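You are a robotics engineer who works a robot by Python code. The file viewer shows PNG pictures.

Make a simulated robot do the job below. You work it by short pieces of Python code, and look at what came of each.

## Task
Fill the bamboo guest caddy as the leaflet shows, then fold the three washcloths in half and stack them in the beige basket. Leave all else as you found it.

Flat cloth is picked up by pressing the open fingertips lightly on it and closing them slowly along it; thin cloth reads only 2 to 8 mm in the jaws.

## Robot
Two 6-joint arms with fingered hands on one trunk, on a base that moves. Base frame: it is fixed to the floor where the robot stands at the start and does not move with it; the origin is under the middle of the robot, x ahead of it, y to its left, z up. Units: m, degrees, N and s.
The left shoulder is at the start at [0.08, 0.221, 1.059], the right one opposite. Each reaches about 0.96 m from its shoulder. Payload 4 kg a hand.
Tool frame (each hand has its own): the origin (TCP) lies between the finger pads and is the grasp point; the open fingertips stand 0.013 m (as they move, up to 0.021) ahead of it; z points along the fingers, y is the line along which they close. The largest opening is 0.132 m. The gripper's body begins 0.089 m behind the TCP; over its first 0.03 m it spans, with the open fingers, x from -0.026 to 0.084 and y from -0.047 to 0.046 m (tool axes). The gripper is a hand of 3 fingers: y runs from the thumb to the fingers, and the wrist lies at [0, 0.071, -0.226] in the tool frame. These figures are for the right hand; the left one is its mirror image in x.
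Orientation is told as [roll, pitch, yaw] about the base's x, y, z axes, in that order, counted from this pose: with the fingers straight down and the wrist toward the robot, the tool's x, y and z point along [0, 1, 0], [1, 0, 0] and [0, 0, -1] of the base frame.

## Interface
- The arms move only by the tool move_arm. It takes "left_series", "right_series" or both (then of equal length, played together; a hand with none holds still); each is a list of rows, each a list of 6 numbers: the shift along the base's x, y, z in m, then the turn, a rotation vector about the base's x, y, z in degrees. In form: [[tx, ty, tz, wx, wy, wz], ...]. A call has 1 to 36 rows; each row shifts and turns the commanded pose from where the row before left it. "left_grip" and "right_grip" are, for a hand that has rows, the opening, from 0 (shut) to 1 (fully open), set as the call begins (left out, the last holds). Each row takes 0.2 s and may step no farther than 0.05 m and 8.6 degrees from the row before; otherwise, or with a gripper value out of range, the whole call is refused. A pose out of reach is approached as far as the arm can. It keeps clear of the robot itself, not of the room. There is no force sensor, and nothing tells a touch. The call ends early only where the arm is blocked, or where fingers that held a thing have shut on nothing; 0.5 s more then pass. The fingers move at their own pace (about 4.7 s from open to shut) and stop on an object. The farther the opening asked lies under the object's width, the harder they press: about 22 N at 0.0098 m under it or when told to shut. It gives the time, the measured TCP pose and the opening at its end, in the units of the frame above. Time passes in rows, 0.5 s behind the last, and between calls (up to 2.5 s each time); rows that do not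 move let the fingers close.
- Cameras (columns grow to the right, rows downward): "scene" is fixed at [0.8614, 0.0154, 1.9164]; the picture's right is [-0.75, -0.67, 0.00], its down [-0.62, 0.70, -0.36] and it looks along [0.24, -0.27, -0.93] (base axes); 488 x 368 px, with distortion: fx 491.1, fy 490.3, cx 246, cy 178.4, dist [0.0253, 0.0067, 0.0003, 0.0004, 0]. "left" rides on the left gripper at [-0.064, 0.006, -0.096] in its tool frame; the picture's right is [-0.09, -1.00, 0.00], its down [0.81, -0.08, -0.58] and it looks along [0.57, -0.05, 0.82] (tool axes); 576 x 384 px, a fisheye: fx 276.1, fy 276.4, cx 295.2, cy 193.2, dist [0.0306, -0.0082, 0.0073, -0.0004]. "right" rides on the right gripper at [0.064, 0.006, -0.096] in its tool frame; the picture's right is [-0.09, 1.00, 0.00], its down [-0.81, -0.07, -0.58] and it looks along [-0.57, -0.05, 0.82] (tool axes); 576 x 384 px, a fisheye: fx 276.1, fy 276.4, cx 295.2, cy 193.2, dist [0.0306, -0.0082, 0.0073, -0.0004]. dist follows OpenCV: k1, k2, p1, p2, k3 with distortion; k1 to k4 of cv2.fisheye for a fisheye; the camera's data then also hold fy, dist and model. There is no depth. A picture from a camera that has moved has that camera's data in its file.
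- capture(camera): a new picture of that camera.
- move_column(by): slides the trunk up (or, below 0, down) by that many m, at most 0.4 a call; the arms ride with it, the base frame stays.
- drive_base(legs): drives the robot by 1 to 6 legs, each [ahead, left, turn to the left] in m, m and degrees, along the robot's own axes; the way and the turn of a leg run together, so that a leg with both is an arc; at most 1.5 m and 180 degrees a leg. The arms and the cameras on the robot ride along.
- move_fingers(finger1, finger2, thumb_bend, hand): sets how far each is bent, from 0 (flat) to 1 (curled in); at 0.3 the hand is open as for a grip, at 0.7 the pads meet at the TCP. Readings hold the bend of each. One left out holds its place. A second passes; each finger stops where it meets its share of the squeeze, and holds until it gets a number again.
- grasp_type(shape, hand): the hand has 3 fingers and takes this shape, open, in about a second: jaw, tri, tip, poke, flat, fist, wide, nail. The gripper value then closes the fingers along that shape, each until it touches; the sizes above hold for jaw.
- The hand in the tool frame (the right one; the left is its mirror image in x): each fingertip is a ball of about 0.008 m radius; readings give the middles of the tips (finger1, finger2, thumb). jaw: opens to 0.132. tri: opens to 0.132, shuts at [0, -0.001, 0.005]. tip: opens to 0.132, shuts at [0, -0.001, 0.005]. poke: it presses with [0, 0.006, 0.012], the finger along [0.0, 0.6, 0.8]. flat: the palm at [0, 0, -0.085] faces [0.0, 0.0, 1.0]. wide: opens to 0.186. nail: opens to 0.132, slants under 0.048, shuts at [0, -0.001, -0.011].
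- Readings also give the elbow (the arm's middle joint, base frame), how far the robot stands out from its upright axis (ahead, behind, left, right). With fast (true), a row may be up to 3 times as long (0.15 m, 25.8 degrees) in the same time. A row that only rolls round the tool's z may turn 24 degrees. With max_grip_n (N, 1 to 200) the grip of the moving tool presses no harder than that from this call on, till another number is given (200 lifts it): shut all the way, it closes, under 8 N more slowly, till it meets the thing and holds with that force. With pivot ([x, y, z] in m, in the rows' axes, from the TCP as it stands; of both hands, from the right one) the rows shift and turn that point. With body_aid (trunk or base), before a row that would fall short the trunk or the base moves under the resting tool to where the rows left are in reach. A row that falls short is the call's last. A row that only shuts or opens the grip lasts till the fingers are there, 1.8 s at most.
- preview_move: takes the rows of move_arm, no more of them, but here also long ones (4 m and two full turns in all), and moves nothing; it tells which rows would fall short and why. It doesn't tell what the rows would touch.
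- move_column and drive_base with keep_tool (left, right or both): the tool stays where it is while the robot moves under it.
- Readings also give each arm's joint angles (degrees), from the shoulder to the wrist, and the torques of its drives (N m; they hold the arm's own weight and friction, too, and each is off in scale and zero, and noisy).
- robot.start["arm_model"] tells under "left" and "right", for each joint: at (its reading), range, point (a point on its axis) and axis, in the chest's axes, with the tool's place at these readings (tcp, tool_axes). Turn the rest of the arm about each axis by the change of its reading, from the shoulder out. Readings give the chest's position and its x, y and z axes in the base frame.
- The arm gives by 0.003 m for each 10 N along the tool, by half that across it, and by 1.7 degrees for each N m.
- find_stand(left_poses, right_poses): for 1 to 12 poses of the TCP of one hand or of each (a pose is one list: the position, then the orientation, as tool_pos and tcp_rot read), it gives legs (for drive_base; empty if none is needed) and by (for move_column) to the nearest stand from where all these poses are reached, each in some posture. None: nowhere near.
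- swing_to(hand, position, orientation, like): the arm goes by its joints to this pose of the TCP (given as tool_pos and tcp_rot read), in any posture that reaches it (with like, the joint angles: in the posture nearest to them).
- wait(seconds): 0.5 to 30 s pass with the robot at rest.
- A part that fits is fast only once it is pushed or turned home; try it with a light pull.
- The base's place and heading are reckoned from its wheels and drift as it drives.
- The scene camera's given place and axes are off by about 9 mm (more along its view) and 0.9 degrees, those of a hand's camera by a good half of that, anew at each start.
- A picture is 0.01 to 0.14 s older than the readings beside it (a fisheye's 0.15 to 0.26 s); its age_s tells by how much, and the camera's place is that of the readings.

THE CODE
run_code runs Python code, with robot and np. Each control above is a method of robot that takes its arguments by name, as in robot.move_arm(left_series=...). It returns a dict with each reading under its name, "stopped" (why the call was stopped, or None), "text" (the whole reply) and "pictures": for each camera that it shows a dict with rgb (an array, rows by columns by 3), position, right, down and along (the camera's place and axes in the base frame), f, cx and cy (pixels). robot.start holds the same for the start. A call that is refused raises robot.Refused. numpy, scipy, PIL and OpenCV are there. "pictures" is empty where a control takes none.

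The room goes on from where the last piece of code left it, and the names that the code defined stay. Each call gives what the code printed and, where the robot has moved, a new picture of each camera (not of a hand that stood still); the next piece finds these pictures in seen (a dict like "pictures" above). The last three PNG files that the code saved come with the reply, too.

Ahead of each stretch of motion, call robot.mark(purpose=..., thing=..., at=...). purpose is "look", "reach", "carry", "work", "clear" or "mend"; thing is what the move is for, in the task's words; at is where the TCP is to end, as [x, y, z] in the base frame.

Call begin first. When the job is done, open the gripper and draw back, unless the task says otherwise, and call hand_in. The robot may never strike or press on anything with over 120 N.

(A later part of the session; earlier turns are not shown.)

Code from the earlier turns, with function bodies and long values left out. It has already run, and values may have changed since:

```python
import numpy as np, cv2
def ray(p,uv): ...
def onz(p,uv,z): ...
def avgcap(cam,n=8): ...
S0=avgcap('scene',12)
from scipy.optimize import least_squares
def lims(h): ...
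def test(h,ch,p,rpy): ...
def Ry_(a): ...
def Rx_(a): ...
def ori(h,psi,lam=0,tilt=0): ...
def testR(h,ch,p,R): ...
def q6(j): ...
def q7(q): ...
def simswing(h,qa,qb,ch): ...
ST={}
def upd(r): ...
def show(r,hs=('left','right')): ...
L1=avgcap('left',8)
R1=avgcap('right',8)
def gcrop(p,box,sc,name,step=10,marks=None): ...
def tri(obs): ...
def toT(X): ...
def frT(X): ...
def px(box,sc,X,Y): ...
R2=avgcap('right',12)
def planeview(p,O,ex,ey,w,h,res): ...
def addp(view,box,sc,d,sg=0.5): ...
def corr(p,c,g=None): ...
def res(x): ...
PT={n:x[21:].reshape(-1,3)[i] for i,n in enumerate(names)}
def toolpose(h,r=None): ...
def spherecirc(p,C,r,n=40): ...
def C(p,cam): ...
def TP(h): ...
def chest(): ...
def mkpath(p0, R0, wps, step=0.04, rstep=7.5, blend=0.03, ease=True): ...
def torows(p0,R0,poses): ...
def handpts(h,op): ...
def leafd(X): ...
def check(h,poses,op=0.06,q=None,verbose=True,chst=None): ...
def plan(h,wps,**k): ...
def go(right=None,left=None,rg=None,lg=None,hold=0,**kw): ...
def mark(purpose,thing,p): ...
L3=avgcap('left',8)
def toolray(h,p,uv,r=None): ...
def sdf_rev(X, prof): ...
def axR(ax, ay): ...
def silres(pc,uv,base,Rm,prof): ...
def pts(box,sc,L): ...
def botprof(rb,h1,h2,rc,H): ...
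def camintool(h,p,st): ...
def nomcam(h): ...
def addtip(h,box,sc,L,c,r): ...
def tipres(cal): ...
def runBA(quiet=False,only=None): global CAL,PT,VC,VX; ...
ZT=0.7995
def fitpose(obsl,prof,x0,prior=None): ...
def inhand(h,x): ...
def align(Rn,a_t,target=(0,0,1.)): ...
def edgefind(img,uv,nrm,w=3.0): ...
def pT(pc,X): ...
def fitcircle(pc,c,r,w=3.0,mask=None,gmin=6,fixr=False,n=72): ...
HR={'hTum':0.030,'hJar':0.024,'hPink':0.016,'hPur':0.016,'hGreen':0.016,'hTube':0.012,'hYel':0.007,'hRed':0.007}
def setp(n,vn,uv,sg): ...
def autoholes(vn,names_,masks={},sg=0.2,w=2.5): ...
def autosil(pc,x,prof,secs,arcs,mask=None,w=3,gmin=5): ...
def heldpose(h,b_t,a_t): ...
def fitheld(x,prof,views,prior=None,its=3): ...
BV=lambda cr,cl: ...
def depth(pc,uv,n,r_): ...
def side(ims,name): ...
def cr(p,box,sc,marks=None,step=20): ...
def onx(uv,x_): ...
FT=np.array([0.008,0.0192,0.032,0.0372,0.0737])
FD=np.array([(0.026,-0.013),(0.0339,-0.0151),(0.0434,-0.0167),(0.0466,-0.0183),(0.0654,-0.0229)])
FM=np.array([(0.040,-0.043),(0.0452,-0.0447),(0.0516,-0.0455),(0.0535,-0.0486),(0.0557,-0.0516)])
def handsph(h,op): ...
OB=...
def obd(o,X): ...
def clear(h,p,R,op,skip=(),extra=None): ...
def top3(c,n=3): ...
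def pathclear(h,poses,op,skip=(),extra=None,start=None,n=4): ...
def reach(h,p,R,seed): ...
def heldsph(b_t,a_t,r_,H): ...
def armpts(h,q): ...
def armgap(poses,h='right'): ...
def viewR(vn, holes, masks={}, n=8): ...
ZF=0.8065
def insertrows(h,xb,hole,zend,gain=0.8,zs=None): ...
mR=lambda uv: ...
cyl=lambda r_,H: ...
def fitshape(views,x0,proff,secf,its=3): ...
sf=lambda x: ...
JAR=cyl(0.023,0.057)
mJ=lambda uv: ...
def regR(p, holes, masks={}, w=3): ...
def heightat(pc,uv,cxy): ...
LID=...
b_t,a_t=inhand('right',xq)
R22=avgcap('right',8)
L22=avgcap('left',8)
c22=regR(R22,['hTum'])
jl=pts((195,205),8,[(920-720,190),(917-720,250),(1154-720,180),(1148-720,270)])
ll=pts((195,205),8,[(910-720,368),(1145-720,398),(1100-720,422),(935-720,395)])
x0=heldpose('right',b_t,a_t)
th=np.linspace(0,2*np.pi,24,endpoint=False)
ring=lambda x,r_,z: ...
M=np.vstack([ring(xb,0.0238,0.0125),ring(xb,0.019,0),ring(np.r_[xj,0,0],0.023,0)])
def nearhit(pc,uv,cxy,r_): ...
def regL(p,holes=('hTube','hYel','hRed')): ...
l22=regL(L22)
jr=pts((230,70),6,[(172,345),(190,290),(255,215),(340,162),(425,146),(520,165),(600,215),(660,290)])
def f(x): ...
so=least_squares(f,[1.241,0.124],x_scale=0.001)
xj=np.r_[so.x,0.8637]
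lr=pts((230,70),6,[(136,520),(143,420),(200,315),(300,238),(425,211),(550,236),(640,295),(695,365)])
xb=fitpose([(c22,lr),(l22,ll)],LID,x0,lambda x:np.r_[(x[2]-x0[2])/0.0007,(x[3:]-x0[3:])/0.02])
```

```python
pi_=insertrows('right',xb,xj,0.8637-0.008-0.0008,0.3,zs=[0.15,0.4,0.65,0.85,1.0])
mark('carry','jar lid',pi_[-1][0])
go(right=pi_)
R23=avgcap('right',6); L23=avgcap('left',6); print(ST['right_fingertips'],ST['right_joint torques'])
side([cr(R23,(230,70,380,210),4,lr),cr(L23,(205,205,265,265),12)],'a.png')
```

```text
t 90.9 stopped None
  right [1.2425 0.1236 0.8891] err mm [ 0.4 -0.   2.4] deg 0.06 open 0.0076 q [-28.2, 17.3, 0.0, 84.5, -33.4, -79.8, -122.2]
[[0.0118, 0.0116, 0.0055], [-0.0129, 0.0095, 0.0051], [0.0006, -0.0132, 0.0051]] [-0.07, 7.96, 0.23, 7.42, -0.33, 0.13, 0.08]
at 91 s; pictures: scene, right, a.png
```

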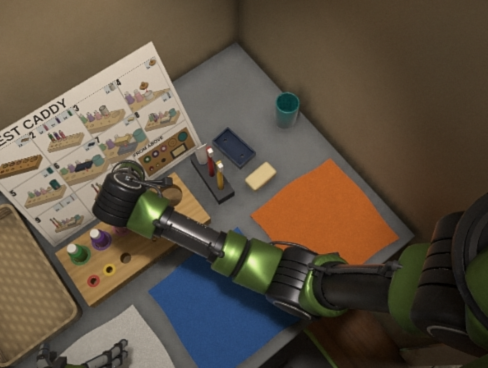

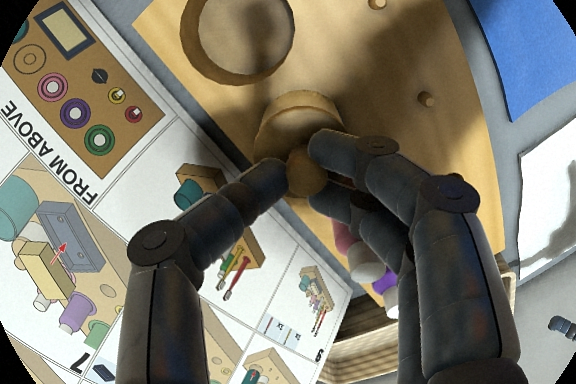

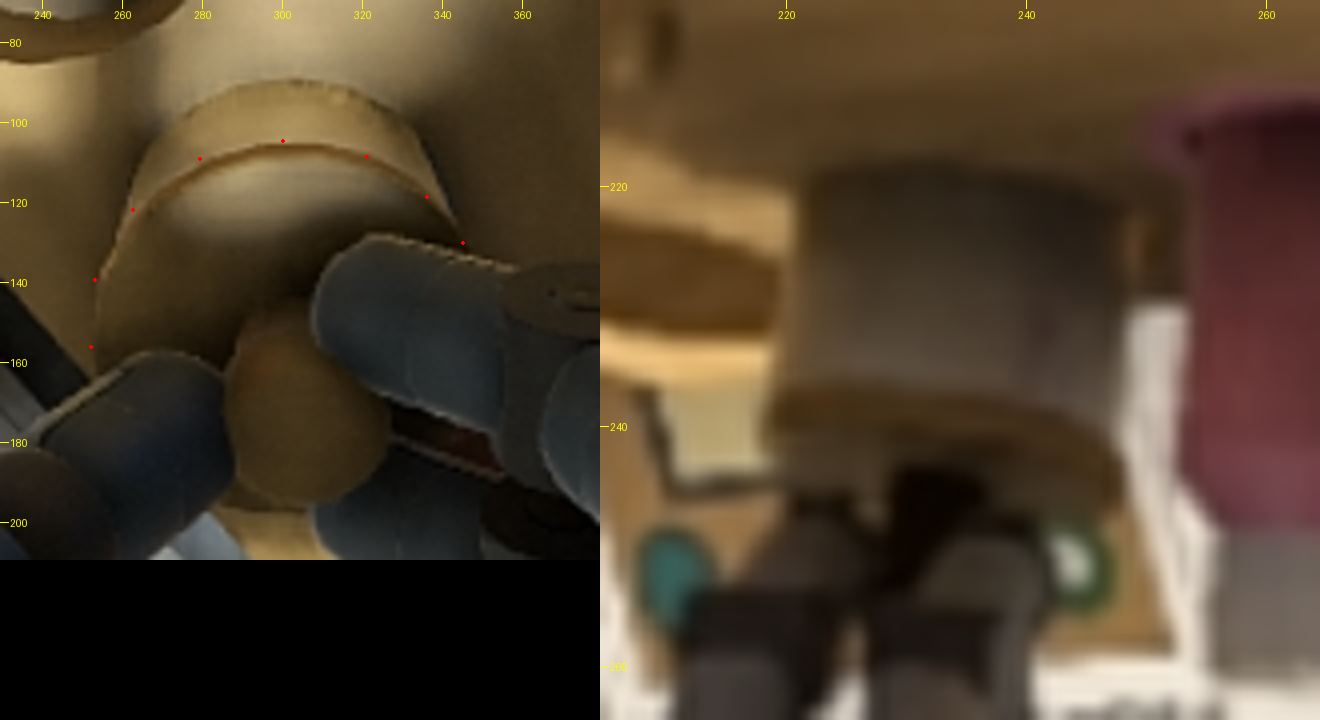

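```python
OB['jar']=('cyl',1.2413,0.1235,0.024,0.873); OB['knob']=('cyl',1.2413,0.1235,0.009,0.891)
for psi in(20,30,35,40,50):
    for lam in(10,20,30,40):
        R=ori('right',psi,lam); p=np.array([1.2402,-0.2965,0.860])-R@np.array([0,0.001,0.005])
        print(psi,lam,top3(clear('right',p,R,0.072,('tum',)),2),reach('right',p,R,[15,10,85,-45,-90,-50]),reach('right',p+[0,0,0.05],R,[15,10,85,-45,-90,-50])[1:])
for lam in(20,30):
  for psi in(90,110,130,150,165):
    R=ori('right',psi,lam); p=np.array([1.2366,0.0574,0.8675])-R@np.array([0,0.001,0.005])
    print('place',psi,lam,top3(clear('right',p,R,0.072)),reach('right',p,R,[-20,10,85,-35,-70,-110]))
```

```text
20 10 {'wallR': 23.8, 'table': 50.4} (array([  17.,   31.,   58.,  -33., -115.,  -40.]), np.float64(0.0011), 0) (np.float64(0.045), 0)
20 20 {'wallR': 23.8, 'table': 48.4} (array([  13.,   27.,   63.,  -38., -113.,  -34.]), np.float64(0.0001), 2) (np.float64(0.029), 0)
20 30 {'wallR': 23.8, 'table': 46.5} (array([  10.,   24.,   65.,  -44., -111.,  -27.]), np.float64(0.0), 4) (np.float64(0.0108), 0)
20 40 {'wallR': 23.8, 'rbrush': 41.9} (array([   7.,   21.,   65.,  -50., -108.,  -19.]), np.float64(0.0001), 7) (np.float64(0.0), 1)
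30 10 {'wallR': 15.6, 'table': 50.4} (array([  16.,   29.,   62.,  -37., -111.,  -50.]), np.float64(0.0001), 4) (np.float64(0.017), 0)
30 20 {'wallR': 16.5, 'table': 48.4} (array([  13.,   24.,   68.,  -42., -108.,  -44.]), np.float64(0.0), 7) (np.float64(0.0), 1)
30 30 {'wallR': 16.5, 'table': 46.5} (array([  10.,   20.,   72.,  -47., -105.,  -36.]), np.float64(0.0), 10) (np.float64(0.0), 4)
30 40 {'wallR': 16.5, 'rbrush': 35.0} (array([   7.,   16.,   72.,  -53., -102.,  -27.]), np.float64(0.0), 13) (np.float64(0.0), 8)
35 10 {'wallR': 11.6, 'table': 50.4} (array([  16.,   27.,   64.,  -38., -109.,  -54.]), np.float64(0.0), 6) (np.float64(0.0023), 0)
35 20 {'wallR': 13.1, 'table': 48.4} (array([  13.,   22.,   71.,  -43., -106.,  -48.]), np.float64(0.0), 9) (np.float64(0.0), 3)
35 30 {'wallR': 13.1, 'table': 46.5} (array([  10.,   18.,   75.,  -48., -102.,  -41.]), np.float64(0.0), 13) (np.float64(0.0002), 8)
35 40 {'wallR': 13.1, 'rbrush': 35.8} (array([  8.,  14.,  76., -54., -98., -31.]), np.float64(0.0), 17) (np.float64(0.0), 12)
40 10 {'wallR': 7.7, 'table': 50.4} (array([  16.,   26.,   66.,  -39., -106.,  -59.]), np.float64(0.0), 9) (np.float64(0.0), 2)
40 20 {'wallR': 9.9, 'table': 48.4} (array([  13.,   20.,   73.,  -44., -103.,  -53.]), np.float64(0.0), 12) (np.float64(0.0), 6)
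40 30 {'wallR': 9.9, 'table': 46.5} (array([ 11.,  16.,  77., -48., -98., -45.]), np.float64(0.0001), 17) (np.float64(0.0001), 11)
40 40 {'wallR': 9.9, 'rbrush': 39.5} (array([  8.,  12.,  79., -54., -94., -35.]), np.float64(0.0), 21) (np.float64(0.0002), 16)
50 10 {'wallR': -0.3, 'table': 50.4} (array([  16.,   23.,   70.,  -41., -101.,  -68.]), np.float64(0.0), 14) (np.float64(0.0), 8)
50 20 {'wallR': 3.4, 'table': 48.4} (array([ 14.,  17.,  78., -44., -96., -61.]), np.float64(0.0001), 19) (np.float64(0.0), 13)
50 30 {'wallR': 4.3, 'table': 46.5} (array([ 12.,  12.,  82., -48., -91., -53.]), np.float64(0.0), 24) (np.float64(0.0), 19)
50 40 {'wallR': 4.3, 'table': 44.8} (array([ 10.,   8.,  84., -54., -85., -43.]), np.float64(0.0001), 30) (np.float64(0.0), 25)
place 90 20 {'jar': -8.0, 'knob': -0.8, 'caddy': 17.7} (array([-26.,  12.,  87., -44., -99., -64.]), np.float64(0.0), 16)
place 110 20 {'jar': -8.5, 'knob': 6.5, 'caddy': 17.7} (array([-23.,   7.,  93., -41., -84., -81.]), np.float64(0.0), 31)
place 130 20 {'ybrush': -15.4, 'jar': 3.1, 'rbrush': 9.9} (array([ -19.,    4.,   97.,  -32.,  -70., -101.]), np.float64(0.0001), 45)
place 150 20 {'rbrush': -15.9, 'ybrush': -11.6, 'caddy': 17.7} (array([ -14.,    3.,   97.,  -17.,  -60., -126.]), np.float64(0.0), 46)
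place 165 20 {'rbrush': -12.9, 'ybrush': -9.7, 'tube': 14.4} (array([ -10.,    4.,   96.,   -2.,  -57., -147.]), np.float64(0.0), 25)
place 90 30 {'jar': -7.5, 'knob': 0.3, 'caddy': 15.8} (array([-28.,   7.,  91., -48., -93., -55.]), np.float64(0.0), 22)
place 110 30 {'jar': -7.5, 'knob': 7.1, 'caddy': 15.8} (array([-24.,   1.,  97., -43., -76., -73.]), np.float64(0.0), 39)
place 130 30 {'ybrush': -14.6, 'jar': 4.0, 'rbrush': 10.6} (array([-17.,  -1., 100., -31., -60., -96.]), np.float64(0.0), 47)
place 150 30 {'ybrush': -14.2, 'rbrush': -13.9, 'caddy': 15.8} (array([ -10.,   -1.,   99.,   -9.,  -51., -126.]), np.float64(0.0), 46)
place 165 30 {'rbrush': -13.5, 'ybrush': -10.6, 'tube': -5.2} (array([  -5.,    2.,   96.,   10.,  -51., -152.]), np.float64(0.0), 20)
at 91 s; pictures: none, as the robot has not moved
```

```python
side([cr(L23,(100,195,320,384),5)],'a.png')
Sx=avgcap('scene',6)
side([cr(R2,(262,80,330,245),6),cr(S0,(190,138,240,205),14)],'b.png')
side([cr(R1,(215,255,255,330),10),cr(L1,(240,275,280,345),10),cr(L3,(140,215,200,330),7)],'c.png')
```

```text
at 91 s; pictures: a.png, b.png, c.png
```

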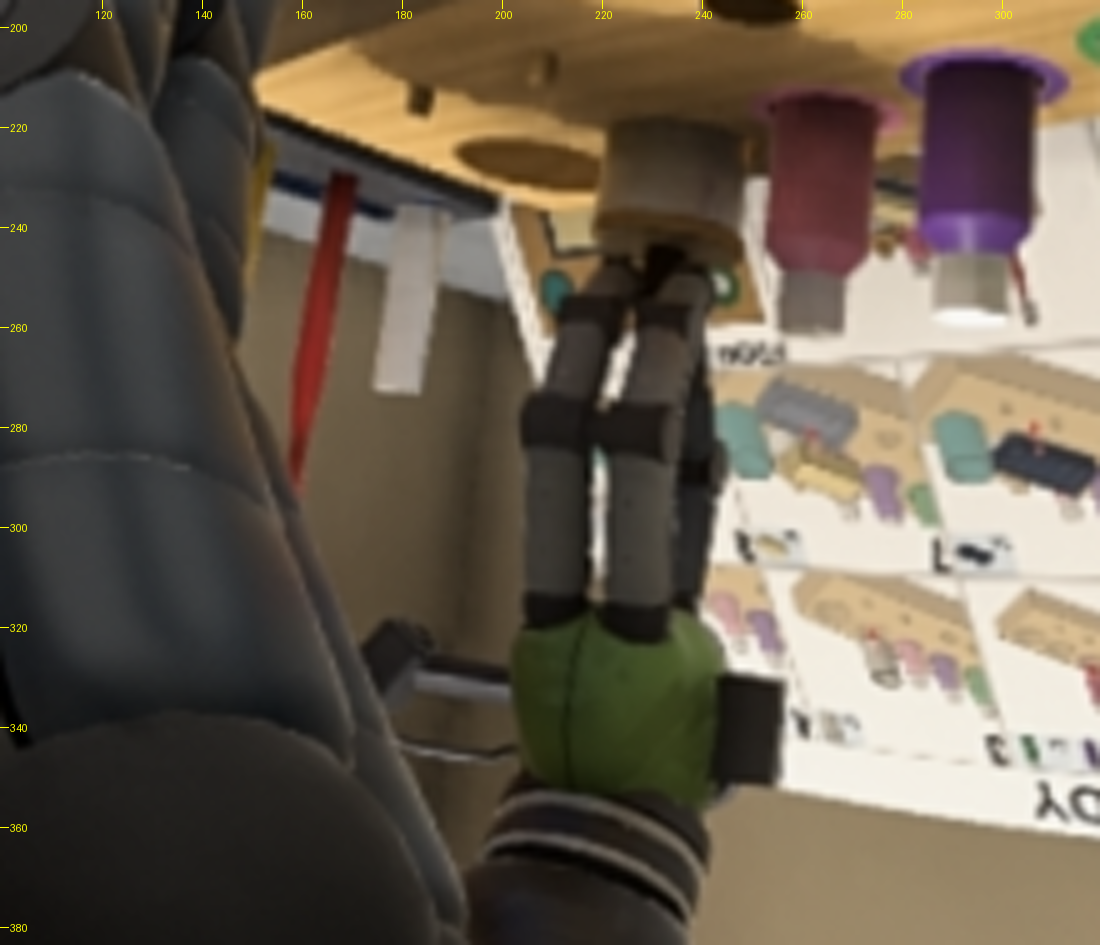

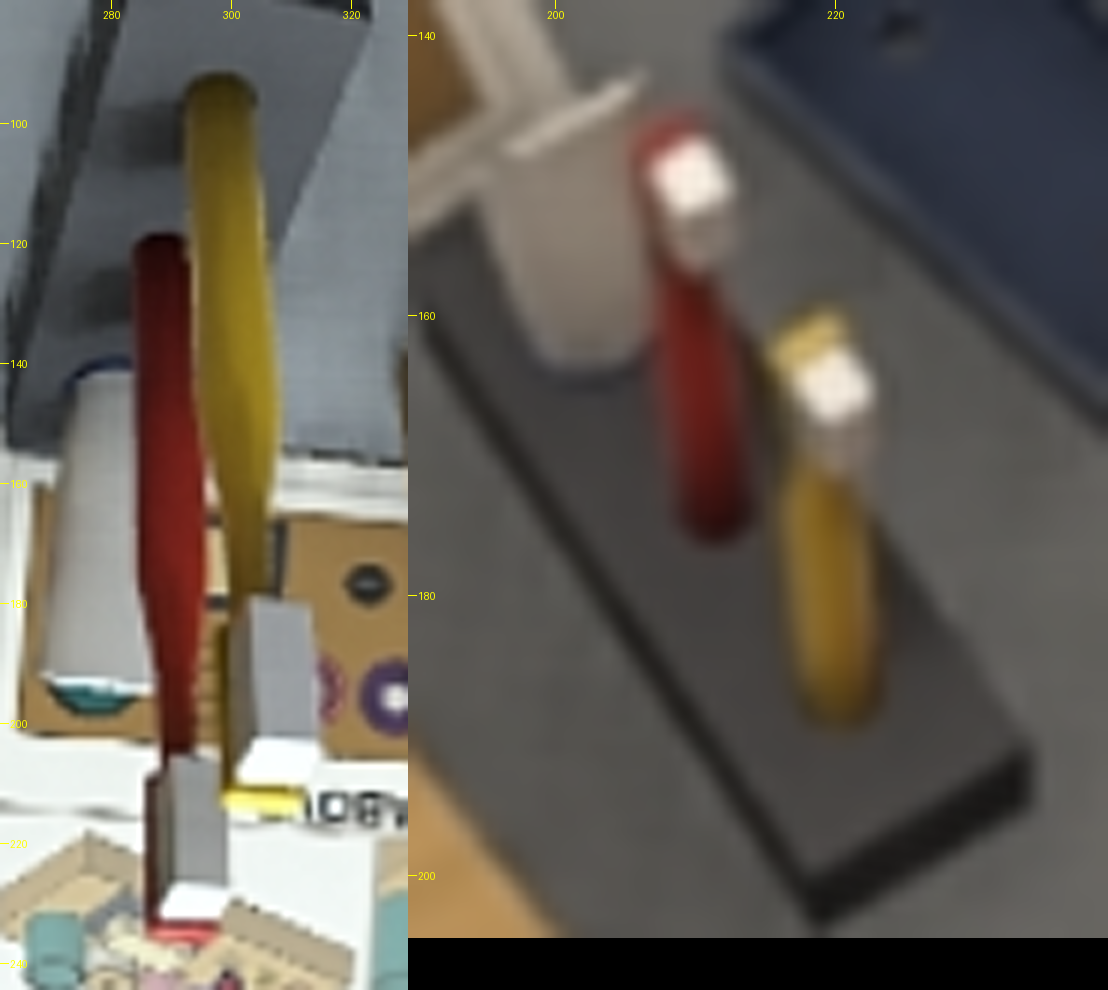

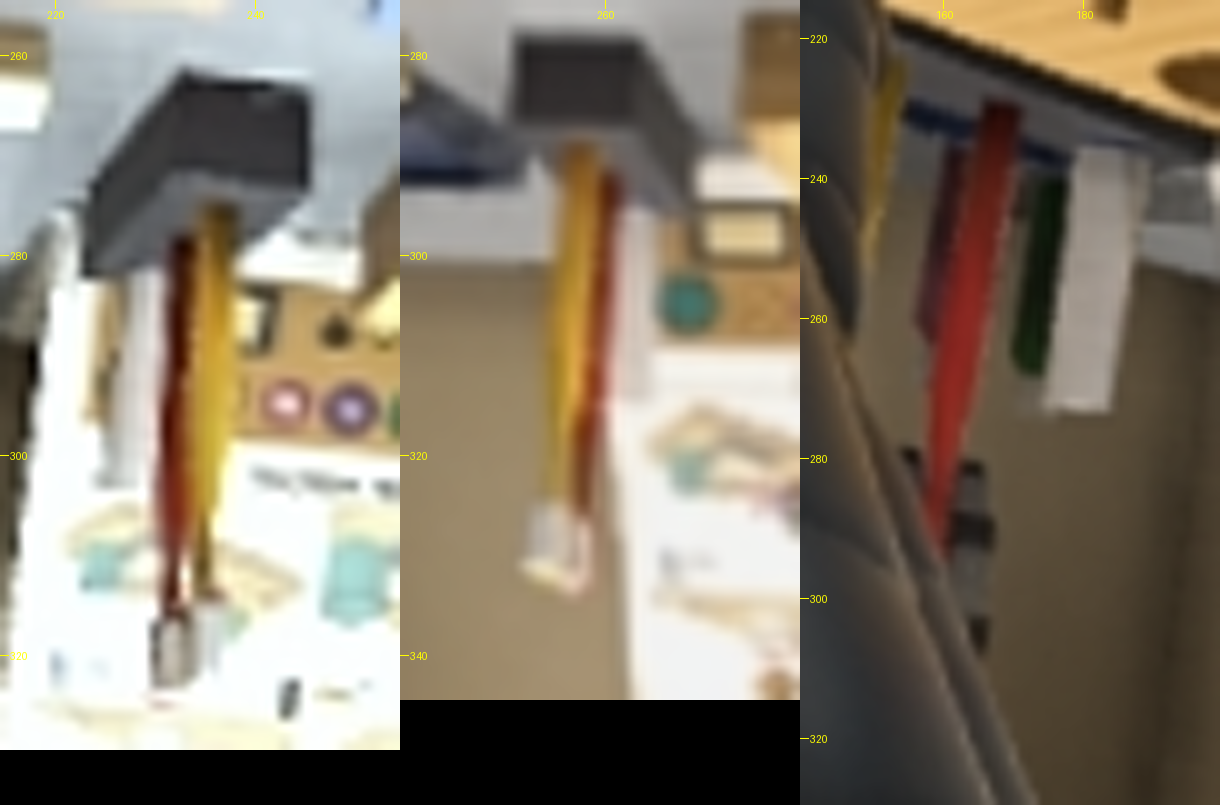

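```python
def r2(X,Y): return px((262,80),6,X,Y)
def s0(X,Y): return px((190,138),14,X-408,Y)
for n,a,b in(('ytop',r2(264,801),s0(806,338)),('ybristle',r2(281,761),s0(832,384)),('rtop',r2(183,931),s0(662,135)),('rbristle',r2(196,902),s0(691,177)),('tubeR',r2(42,680),s0(645,77)),('ybase',r2(221,97),s0(840,695)),('rbase',r2(164,252),s0(715,512))):
    X,e=tri([(VC['R2'],a),(VC['S'],b)]); print(n,toT(X).round(4),e)
print('R3 bases',toT(onz(VC['R3'],pts((360,0),5,[(922,150),(838,349),(742,560)]),0.832)))
print('tube crimp',toT(onz(VC['S'],[s0(505,153),s0(645,77)],0.90)), heightat(VC['L3'],[(178.5,272.5)],[1.26,-0.057]))
def handsph(h,op):
    ty=op/2+0.008; sg=1 if h=='right' else -1; S=[]
    ch=[np.array([ty,0.005]),np.array([np.interp(ty,FT,FD[:,k]) for k in(0,1)]),np.array([np.interp(ty,FT,FM[:,k]) for k in(0,1)]),np.array([0.027,-0.088])]; rr=[0.008,0.0095,0.011,0.012]
    for x_,s_,dr in((0.012,1,0),(-0.012,1,0),(0,-1,0.001)):
        for i in range(3):
            for t in np.linspace(0,1,5):
                c=ch[i]*(1-t)+ch[i+1]*t; S.append((x_,s_*(c[0]+dr),c[1],rr[i]*(1-t)+rr[i+1]*t+dr))
    for x_ in(-0.020,0.0,0.020):
        for y_ in(-0.039,-0.02,0,0.02,0.039):
            for z_ in(-0.097,-0.13): S.append((sg*x_,y_,z_,0.008))
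    for x_,z_ in((0.035,-0.112),(0.05,-0.105),(0.062,-0.097),(0.076,-0.102),(0.076,-0.118),(0.055,-0.135)):
        for y_ in(-0.012,0.006,0.024): S.append((sg*x_,y_,z_,0.008))
    S+=[(0,0.0,-0.145,0.04),(0,0.026,-0.172,0.042),(0,0.071,-0.226,0.055)]
    return np.array(S)
```

```text
ytop [ 1.1829 -0.0495  0.9806] [[-0.6, 0.3], [-0.1, 0.2]]
ybristle [ 1.1753 -0.0487  0.979 ] [[-0.4, 0.2], [-0.1, 0.1]]
rtop [ 1.2229 -0.0529  0.9799] [[-0.2, 0.1], [-0.0, 0.1]]
rbristle [ 1.215  -0.0524  0.979 ] [[-0.3, 0.1], [-0.1, 0.1]]
tubeR [ 1.2602 -0.0723  0.911 ] [[-0.6, 0.3], [-0.2, 0.3]]
ybase [ 1.1815 -0.0493  0.8303] [[-0.1, 0.1], [-0.0, 0.1]]
rbase [ 1.2214 -0.053   0.8296] [[0.2, -0.1], [0.0, -0.1]]
R3 bases [[ 1.1822 -0.0505  0.832 ]
 [ 1.2214 -0.0539  0.832 ]
 [ 1.2629 -0.0561  0.832 ]]
tube crimp [[ 1.268  -0.0496  0.9   ]
 [ 1.265  -0.0756  0.9   ]] [(np.float64(0.0011), np.float64(0.9095))]
at 91 s; pictures: none, as the robot has not moved
```

```python
OB['ybrush']=('cyl',1.179,-0.0493,0.009,0.981); OB['rbrush']=('cyl',1.219,-0.0528,0.009,0.981); OB['tube']=('cyl',1.262,-0.0565,0.016,0.911)
for lam in(10,15,20):
  for psi in(125,130,135,140):
    R=ori('right',psi,lam); p=np.array([1.2366,0.0574,0.8745])-R@np.array([0,0.001,0.005])
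    print('place',psi,lam,top3(clear('right',p,R,0.068),4),reach('right',p,R,[-20,10,85,-35,-70,-110])[1:])
for lam in(10,15,20):
  for psi in(35,40,43):
    R=ori('right',psi,lam); p=np.array([1.2402,-0.2965,0.867])-R@np.array([0,0.001,0.005])
    print(psi,lam,top3(clear('right',p,R,0.070,('tum',)),1),reach('right',p,R,[15,10,85,-45,-90,-50])[1:],reach('right',p+[0,0,0.035],R,[15,10,85,-45,-90,-50])[1:])
```

```text
place 125 10 {'jar': 0.5, 'knob': 14.7, 'ybrush': 26.2, 'caddy': 26.7} (np.float64(0.0), 32)
place 130 10 {'jar': 3.5, 'knob': 17.9, 'ybrush': 18.8, 'caddy': 26.7} (np.float64(0.0), 35)
place 135 10 {'jar': 6.8, 'ybrush': 12.6, 'knob': 21.3, 'caddy': 26.7} (np.float64(0.0), 38)
place 140 10 {'ybrush': 8.4, 'jar': 10.2, 'knob': 24.9, 'caddy': 26.7} (np.float64(0.0), 41)
place 125 15 {'jar': 1.2, 'knob': 14.9, 'ybrush': 24.5, 'caddy': 25.7} (np.float64(0.0), 36)
place 130 15 {'jar': 4.0, 'ybrush': 15.6, 'knob': 18.1, 'caddy': 25.7} (np.float64(0.0), 39)
place 135 15 {'jar': 7.3, 'ybrush': 7.3, 'knob': 21.5, 'caddy': 25.7} (np.float64(0.0), 42)
place 140 15 {'ybrush': 0.7, 'jar': 10.7, 'knob': 25.1, 'caddy': 25.7} (np.float64(0.0), 45)
place 125 20 {'jar': 2.0, 'knob': 15.2, 'ybrush': 24.4, 'caddy': 24.7} (np.float64(0.0001), 40)
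place 130 20 {'jar': 4.7, 'ybrush': 14.7, 'knob': 18.4, 'rbrush': 24.3} (np.float64(0.0001), 44)
place 135 20 {'ybrush': 4.9, 'jar': 7.9, 'knob': 21.9, 'rbrush': 22.2} (np.float64(0.0001), 47)
place 140 20 {'ybrush': -4.4, 'jar': 11.3, 'rbrush': 21.6, 'caddy': 24.7} (np.float64(0.0002), 49)
35 10 {'wallR': 11.8} (np.float64(0.0), 5) (np.float64(0.0), 1)
40 10 {'wallR': 7.8} (np.float64(0.0), 8) (np.float64(0.0), 3)
43 10 {'wallR': 5.3} (np.float64(0.0), 9) (np.float64(0.0), 5)
35 15 {'wallR': 13.5} (np.float64(0.0), 7) (np.float64(0.0), 2)
40 15 {'wallR': 9.6} (np.float64(0.0), 9) (np.float64(0.0), 5)
43 15 {'wallR': 7.4} (np.float64(0.0), 11) (np.float64(0.0), 7)
35 20 {'wallR': 13.7} (np.float64(0.0), 9) (np.float64(0.0), 4)
40 20 {'wallR': 10.6} (np.float64(0.0), 12) (np.float64(0.0), 7)
43 20 {'wallR': 8.8} (np.float64(0.0), 13) (np.float64(0.0), 9)
at 91 s; pictures: none, as the robot has not moved
```

```python
Rg=ori('right',41,13); pg=np.array([1.2402,-0.2965,0.867])-Rg@np.array([0,0.001,0.005]); pre=pg+[0,0,0.032]
p,R=TP('right')
pr=plan('right',[(p+[0,0,0.045],R),((1.235,0.02,1.015),ori('right',135,12)),((1.21,-0.13,1.015),ori('right',100,22)),((1.215,-0.235,0.965),ori('right',62,24)),(pre+[0,0.006,0.022],ori('right',43,16)),(pre,Rg)],step=0.048,rstep=8.3,blend=0.04)
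check('right',pr,0.07); w=pathclear('right',pr[2:],0.072,start=pr[1])
assert min(w.values())>0.003
mark('clear','jar lid',p)
go(right=[],rg=0.22,hold=1)
mark('reach','tumbler',pre)
go(right=pr,rg=0.545)
R24=avgcap('right',8); c24=C(R24,'right')
xt,obt=fitshape([(c24,lambda uv:(uv[:,1]<120)|((uv[:,0]>250)&(uv[:,0]<350)))],[1.2402,-0.2965,0.029,0.0815],lambda x:cyl(x[2],x[3]),sf)
side([cr(R24,(190,20,420,220),5,obt[0][1])],'a.png'); print(ST['right_fingertips'])
```

```text
right 18 rows {'err': 0.0, 'marg': 4.84, 'wallR': 0.006, 'wallL': 0.317, 'leaf': 0.055, 'dq': 9.132, 'elbz': 1.059, 'mj': (16, 4)} q [  15.   24.   76.  -42. -110.  -63.] elb [ 0.93 -0.12  1.1 ] wr [ 1.26 -0.21  1.12]
  clear {'wallR': 7.9, 'tum': 13.8, 'ybrush': 17.4, 'rbrush': 22.0}
t 92.1 stopped None
  right [1.2423 0.1235 0.8872]  open 0.0285 q [-28.2, 17.2, 0.0, 84.3, -33.4, -79.6, -122.0]
t 96.3 stopped None
  right [ 1.2389 -0.2966  0.9039] err mm [ 0.2 -0.3  0. ] deg 0.50 open 0.0716 q [15.1, 23.2, 0.0, 77.2, -42.0, -109.9, -62.7]
[ 1.2396 -0.299   0.0291  0.0809] res 0.14 39
[[0.0124, 0.0426, 0.006], [-0.0118, 0.0427, 0.0049], [-0.0008, -0.0452, 0.003]]
at 96 s; pictures: scene, right, a.png
```

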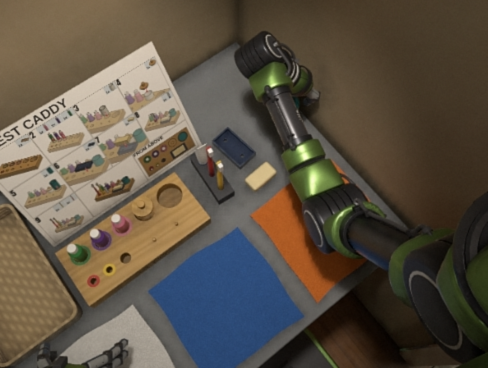

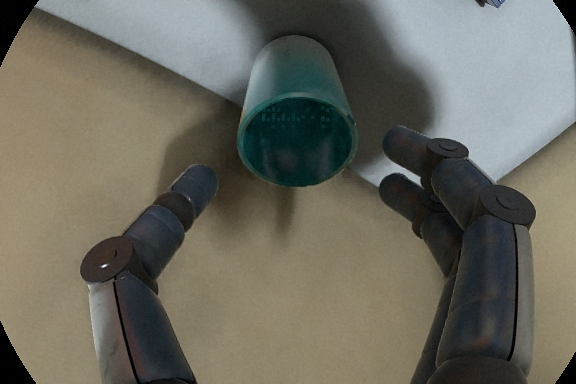

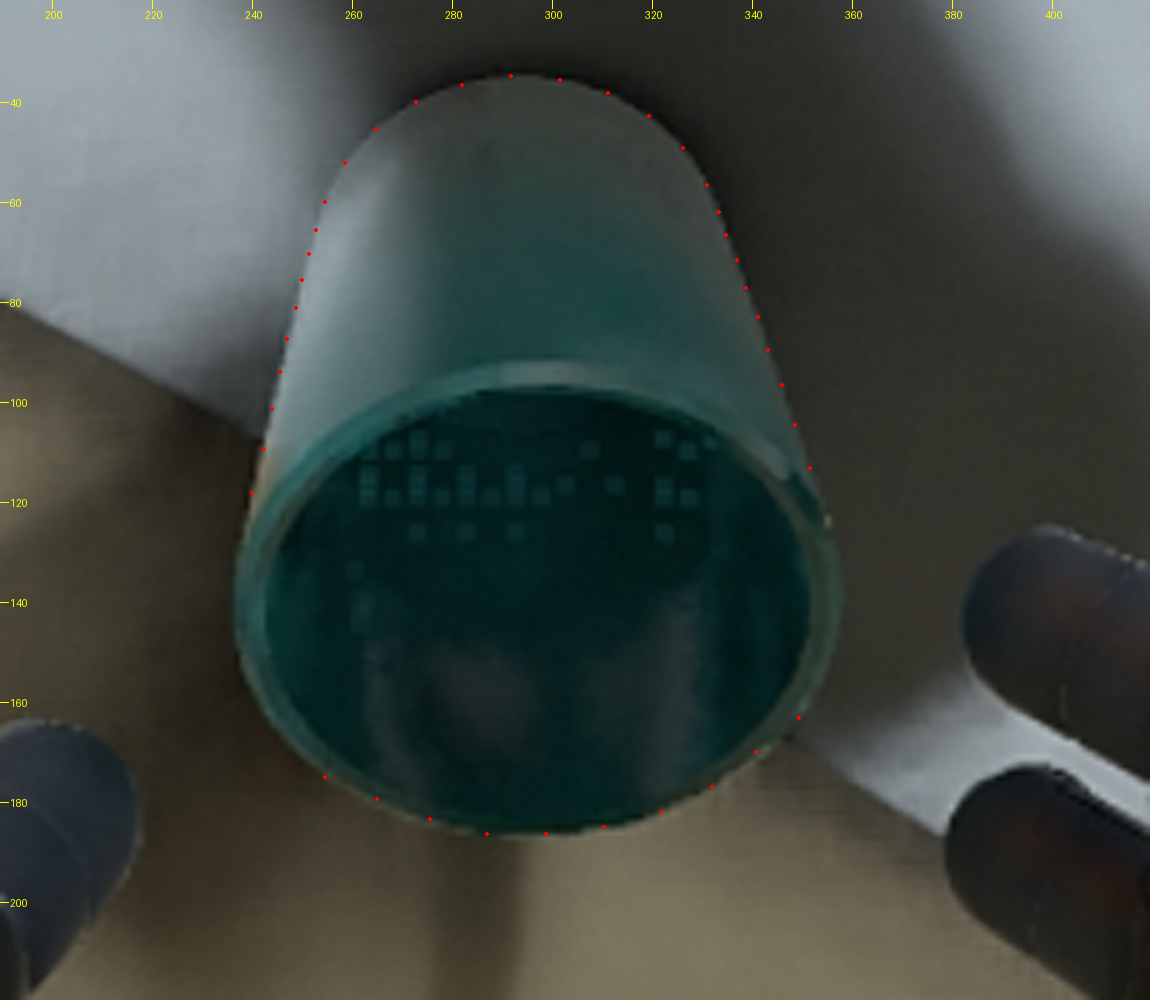

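```python
TUM=cyl(0.029,0.081)
pg=np.array([1.2392,-0.2982,0.8665])-Rg@np.array([0,0.0005,0.005]); print(top3(clear('right',pg,Rg,0.0716,('tum',))))
mark('reach','tumbler',pg)
go(right=plan('right',[(pg+[0,0,0.02],Rg),(pg,Rg)],step=0.016))
go(right=[],rg=0.0,hold=1,max_grip_n=12); print(ST['right_fingertips'])
R25=avgcap('right',8); c25=C(R25,'right')
mT=lambda uv:(uv[:,1]<122)|(uv[:,1]>215)|((uv[:,0]<290)&(uv[:,1]<154))
xq,ob=fitheld(np.r_[1.2396,-0.299,ZT,0,0],TUM,[(c25,[(0.029,0.004,0.07,12)],[(0.029,0),(0.029,0.081)],mT)],prior=lambda x:np.r_[(x[2]-ZT)/0.0005,x[3:]/0.02])
side([cr(R25,(190,40,420,280),4,ob[0][1])],'a.png')
b_t,a_t=inhand('right',xq); print(b_t,a_t)
```

```text
{'wallR': 6.6, 'table': 56.3, 'dish': 93.1}
t 97.5 stopped None
  right [ 1.2383 -0.2975  0.8715] err mm [0.2 0.2 0.1] deg 0.28 open 0.0716 q [15.3, 23.4, 0.0, 71.7, -40.8, -106.1, -59.5]
t 99.0 stopped None
  right [ 1.2383 -0.2975  0.8711]  open 0.0509 q [15.3, 23.3, 0.0, 71.7, -40.8, -106.0, -59.4]
[[0.0125, 0.0343, 0.0052], [-0.0118, 0.033, 0.0051], [0.0, -0.0344, 0.0053]]
pose [ 1.2389 -0.2986  0.8016  0.0121 -0.0004] sd [0.     0.0001 0.0001 0.0019 0.0028] res 0.31 4.21
pose [ 1.2389 -0.2986  0.8016  0.0128  0.0005] sd [0.0001 0.0001 0.0001 0.0019 0.0023] res 0.3 4.19
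pose [ 1.2389 -0.2986  0.8016  0.0128  0.0005] sd [0.0001 0.0001 0.0001 0.0021 0.0027] res 0.29 4.18
[ 0.0142 -0.0005  0.0681] [-0.2293  0.0135 -0.9733]
at 99 s; pictures: scene, right, a.png
```

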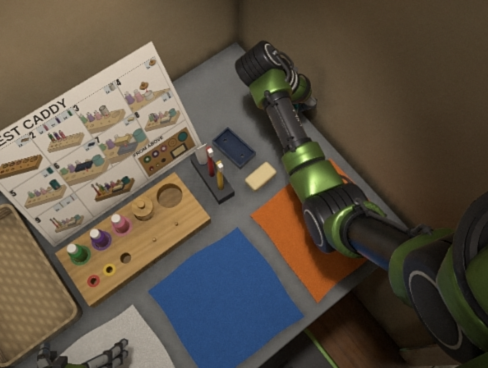

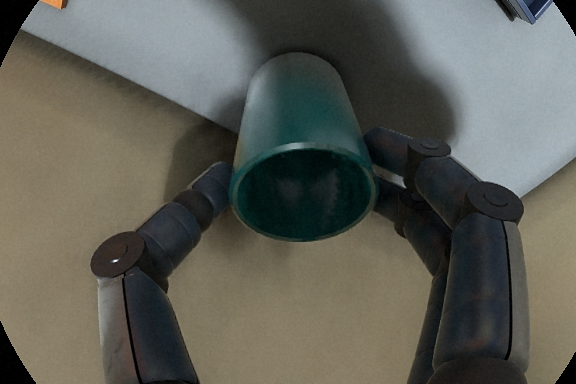

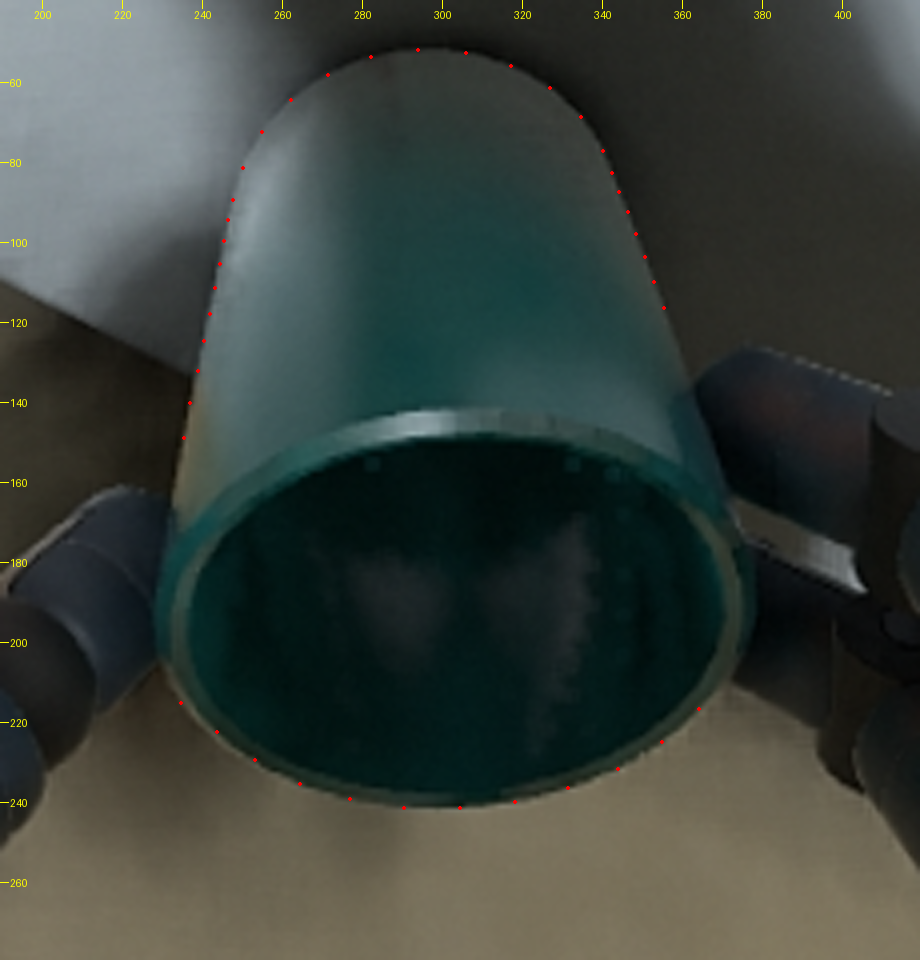

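```python
OB.pop('tum'); b_t=b_t-a_t*0.001
Rh=align(ori('right',134,13),a_t); ph=PT['hTum']+[0,0,0.012]-Rh@b_t
p,R=TP('right')
up=lambda psi:align(ori('right',psi,13),a_t)
pr=plan('right',[(p+[0,0.006,0.03],R),((1.265,-0.235,0.955),up(72)),((1.285,-0.14,1.01),up(105)),((1.28,0.02,1.015),up(125)),(ph+[0.008,0,0.06],Rh),(ph,Rh)],step=0.048,rstep=8.3,blend=0.035)
hs=np.array([np.r_[b_t+a_t*z+0.021*(np.cos(a)*np.cross(a_t,[0,1,0])+np.sin(a)*np.array([0,1,0])),0.009] for z in(0.006,0.04,0.075) for a in np.linspace(0,2*np.pi,10,endpoint=False)])
check('right',pr,0.052); w=pathclear('right',pr[1:],0.052,(),hs,start=pr[0],n=6); g=armgap(pr)
```

```text
right 17 rows {'err': 0.0, 'marg': 5.71, 'wallR': 0.014, 'wallL': 0.406, 'leaf': 0.08, 'dq': 6.737, 'elbz': 1.054, 'mj': (1, 4)} q [ -20.    8.  101.  -31.  -81. -113.] elb [ 0.83 -0.04  1.06] wr [1.15 0.07 1.14]
  clear {'caddy': 9.4, 'jar': 12.4, 'wallR': 12.8, 'table': 18.4, 'ybrush': 21.0, 'rbrush': 26.3}
  gap to other arm 0.272
at 99 s; pictures: none, as the robot has not moved
```

```python
mark('carry','tumbler',ph-[0,0,0.044])
go(right=pr); print(ST['right_fingertips'])
R26=avgcap('right',8); L26=avgcap('left',8)
side([cr(R26,(190,20,420,260),3),cr(L26,(165,200,255,300),7)],'a.png')
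```

```text
t 103.2 stopped None
  right [1.2348 0.0565 0.9209] err mm [-0.6  0.6  0. ] deg 0.28 open 0.0503 q [-19.7, 8.0, 0.0, 101.4, -30.8, -81.4, -112.5]
[[0.0125, 0.0343, 0.0052], [-0.0118, 0.033, 0.0051], [0.0, -0.0344, 0.0053]]
at 103 s; pictures: scene, right, a.png
```

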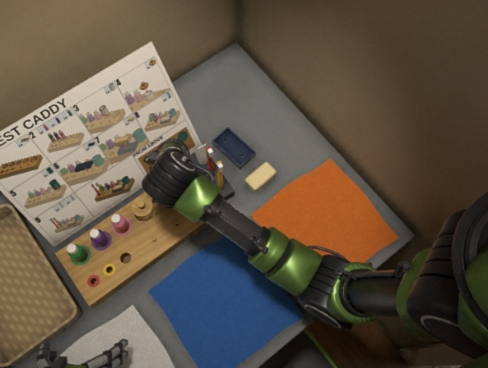

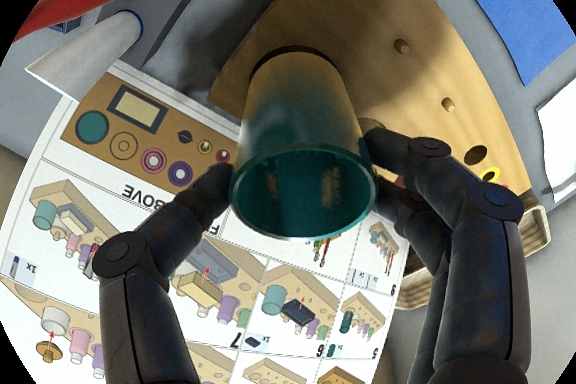

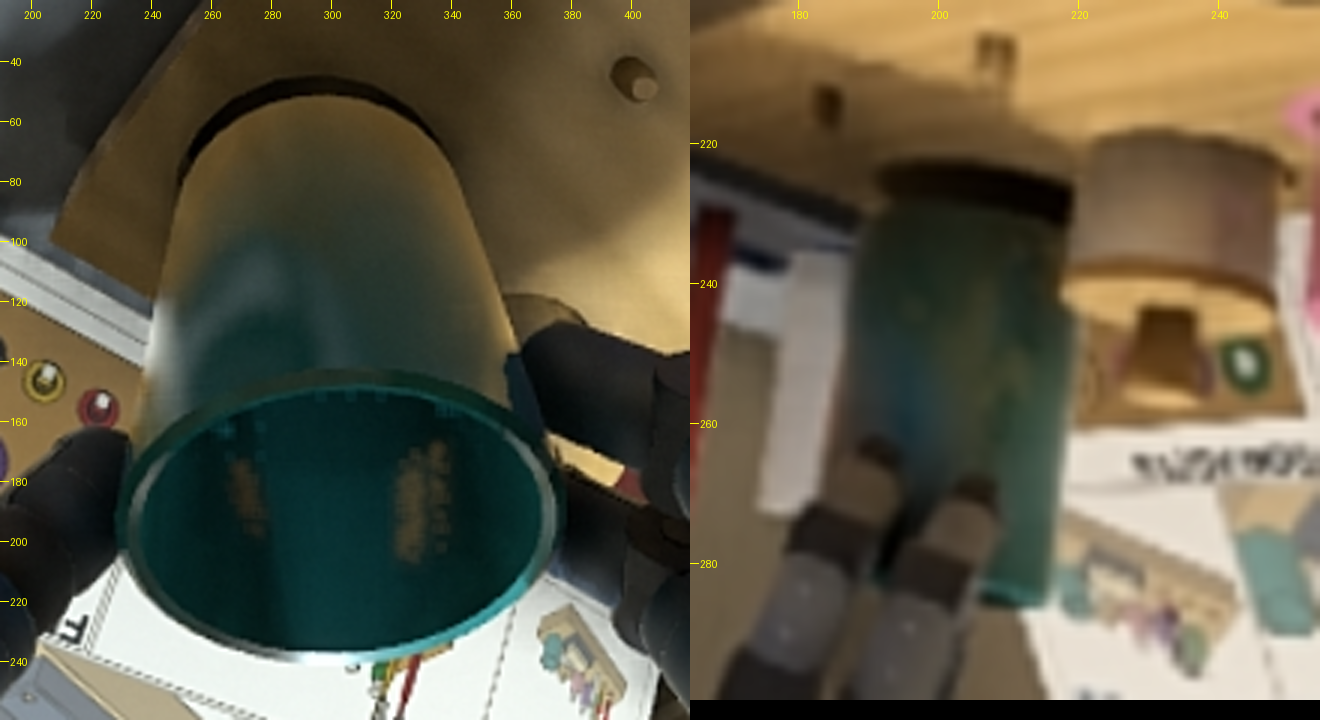

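```python
c26=regR(R26,['hTum','hTube'],{'hTum':lambda uv:uv[:,1]<66}); l26=regL(L26)
x0=heldpose('right',b_t,a_t); print(x0)
xb,ob=fitheld(x0,TUM,[(c26,[(0.029,0.004,0.07,12)],[(0.029,0),(0.029,0.081)],lambda uv:mT(uv)&(uv[:,1]<232)),(l26,[(0.029,0.012,0.075,12)],[(0.029,0)],lambda uv:((uv[:,0]<192)&(uv[:,1]>236)&(uv[:,1]<258))|((uv[:,0]>212)&(uv[:,1]>246))|((uv[:,0]>194)&(uv[:,0]<216)&(uv[:,1]<235)))],prior=lambda x:np.r_[(x[2]-x0[2])/0.001,(x[3:]-x0[3:])/0.01])
print('offset mm',((xb[:3]-PT['hTum'])*1000).round(1),'tilt deg',np.degrees(xb[3:]).round(1))
side([cr(R26,(220,30,390,250),4,ob[0][1]),cr(L26,(170,210,240,295),10,ob[1][1])],'a.png')
```

```text
hTum [-0.3  0.4] 20 0.14
   hTube [-0.5  0.4] 72 0.07
  L shift [-0.28  0.24] 3
[ 1.236   0.0578  0.8504 -0.0039  0.0029]
pose [ 1.2347  0.0568  0.8511 -0.0087  0.0021] sd [0.0001 0.0001 0.0002 0.0026 0.0023] res 0.57 2.5
pose [ 1.2347  0.0569  0.8511 -0.0082  0.0025] sd [0.0001 0.0001 0.0001 0.0023 0.0024] res 0.51 2.15
pose [ 1.2347  0.0569  0.8512 -0.0073 -0.001 ] sd [0.0001 0.0001 0.0001 0.0022 0.0021] res 0.46 1.57
offset mm [-1.7 -0.5 12.8] tilt deg [-0.4 -0.1]
at 103 s; pictures: a.png
```

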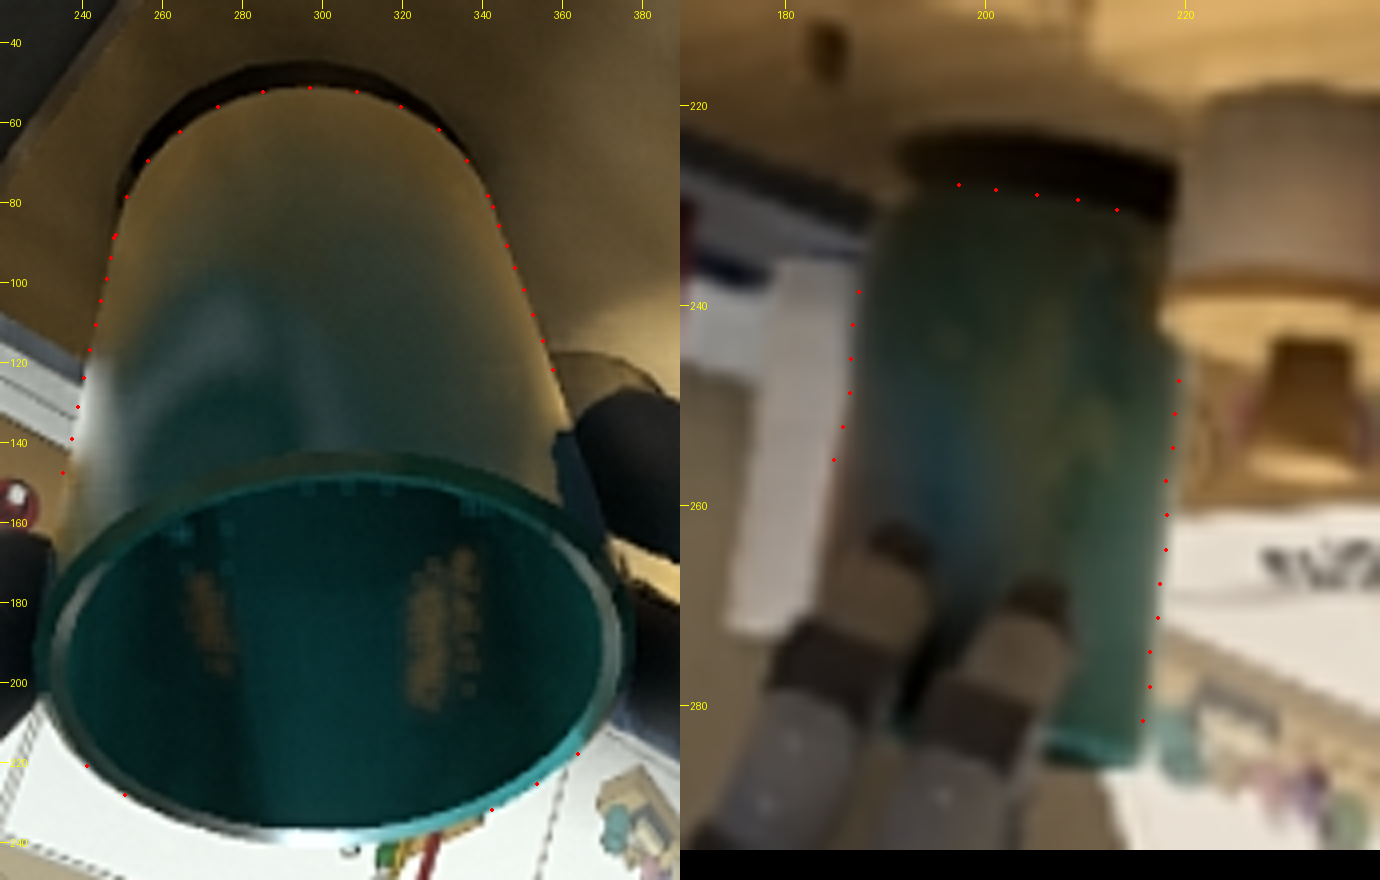

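```python
pi_=insertrows('right',xb,PT['hTum'],ZF,0.6,zs=[0.08,0.18,0.32,0.5,0.7,0.88,1.0]); pathclear('right',pi_,0.052); pathclear('right',pi_[-1:],0.066,start=pi_[-1])
mark('carry','tumbler',pi_[-1][0])
go(right=pi_)
R27=avgcap('right',6); L27=avgcap('left',4); print(ST['right_fingertips'])
side([cr(R27,(200,30,420,270),3,ob[0][1]),cr(L27,(165,195,255,280),7)],'a.png')
```

```text
clear {'jar': 6.2, 'ybrush': 10.5, 'knob': 21.1, 'caddy': 23.3}
  clear {'jar': 4.9, 'ybrush': 10.5, 'knob': 19.8, 'caddy': 23.4}
t 105.0 stopped None
  right [1.2368 0.0567 0.8787] err mm [ 0.  -0.3  2.5] deg 0.23 open 0.0503 q [-19.6, 7.3, 0.0, 95.1, -31.5, -75.4, -109.0]
[[0.0125, 0.0343, 0.0052], [-0.0118, 0.033, 0.0051], [0.0, -0.0344, 0.0053]]
at 105 s; pictures: scene, right, a.png
```

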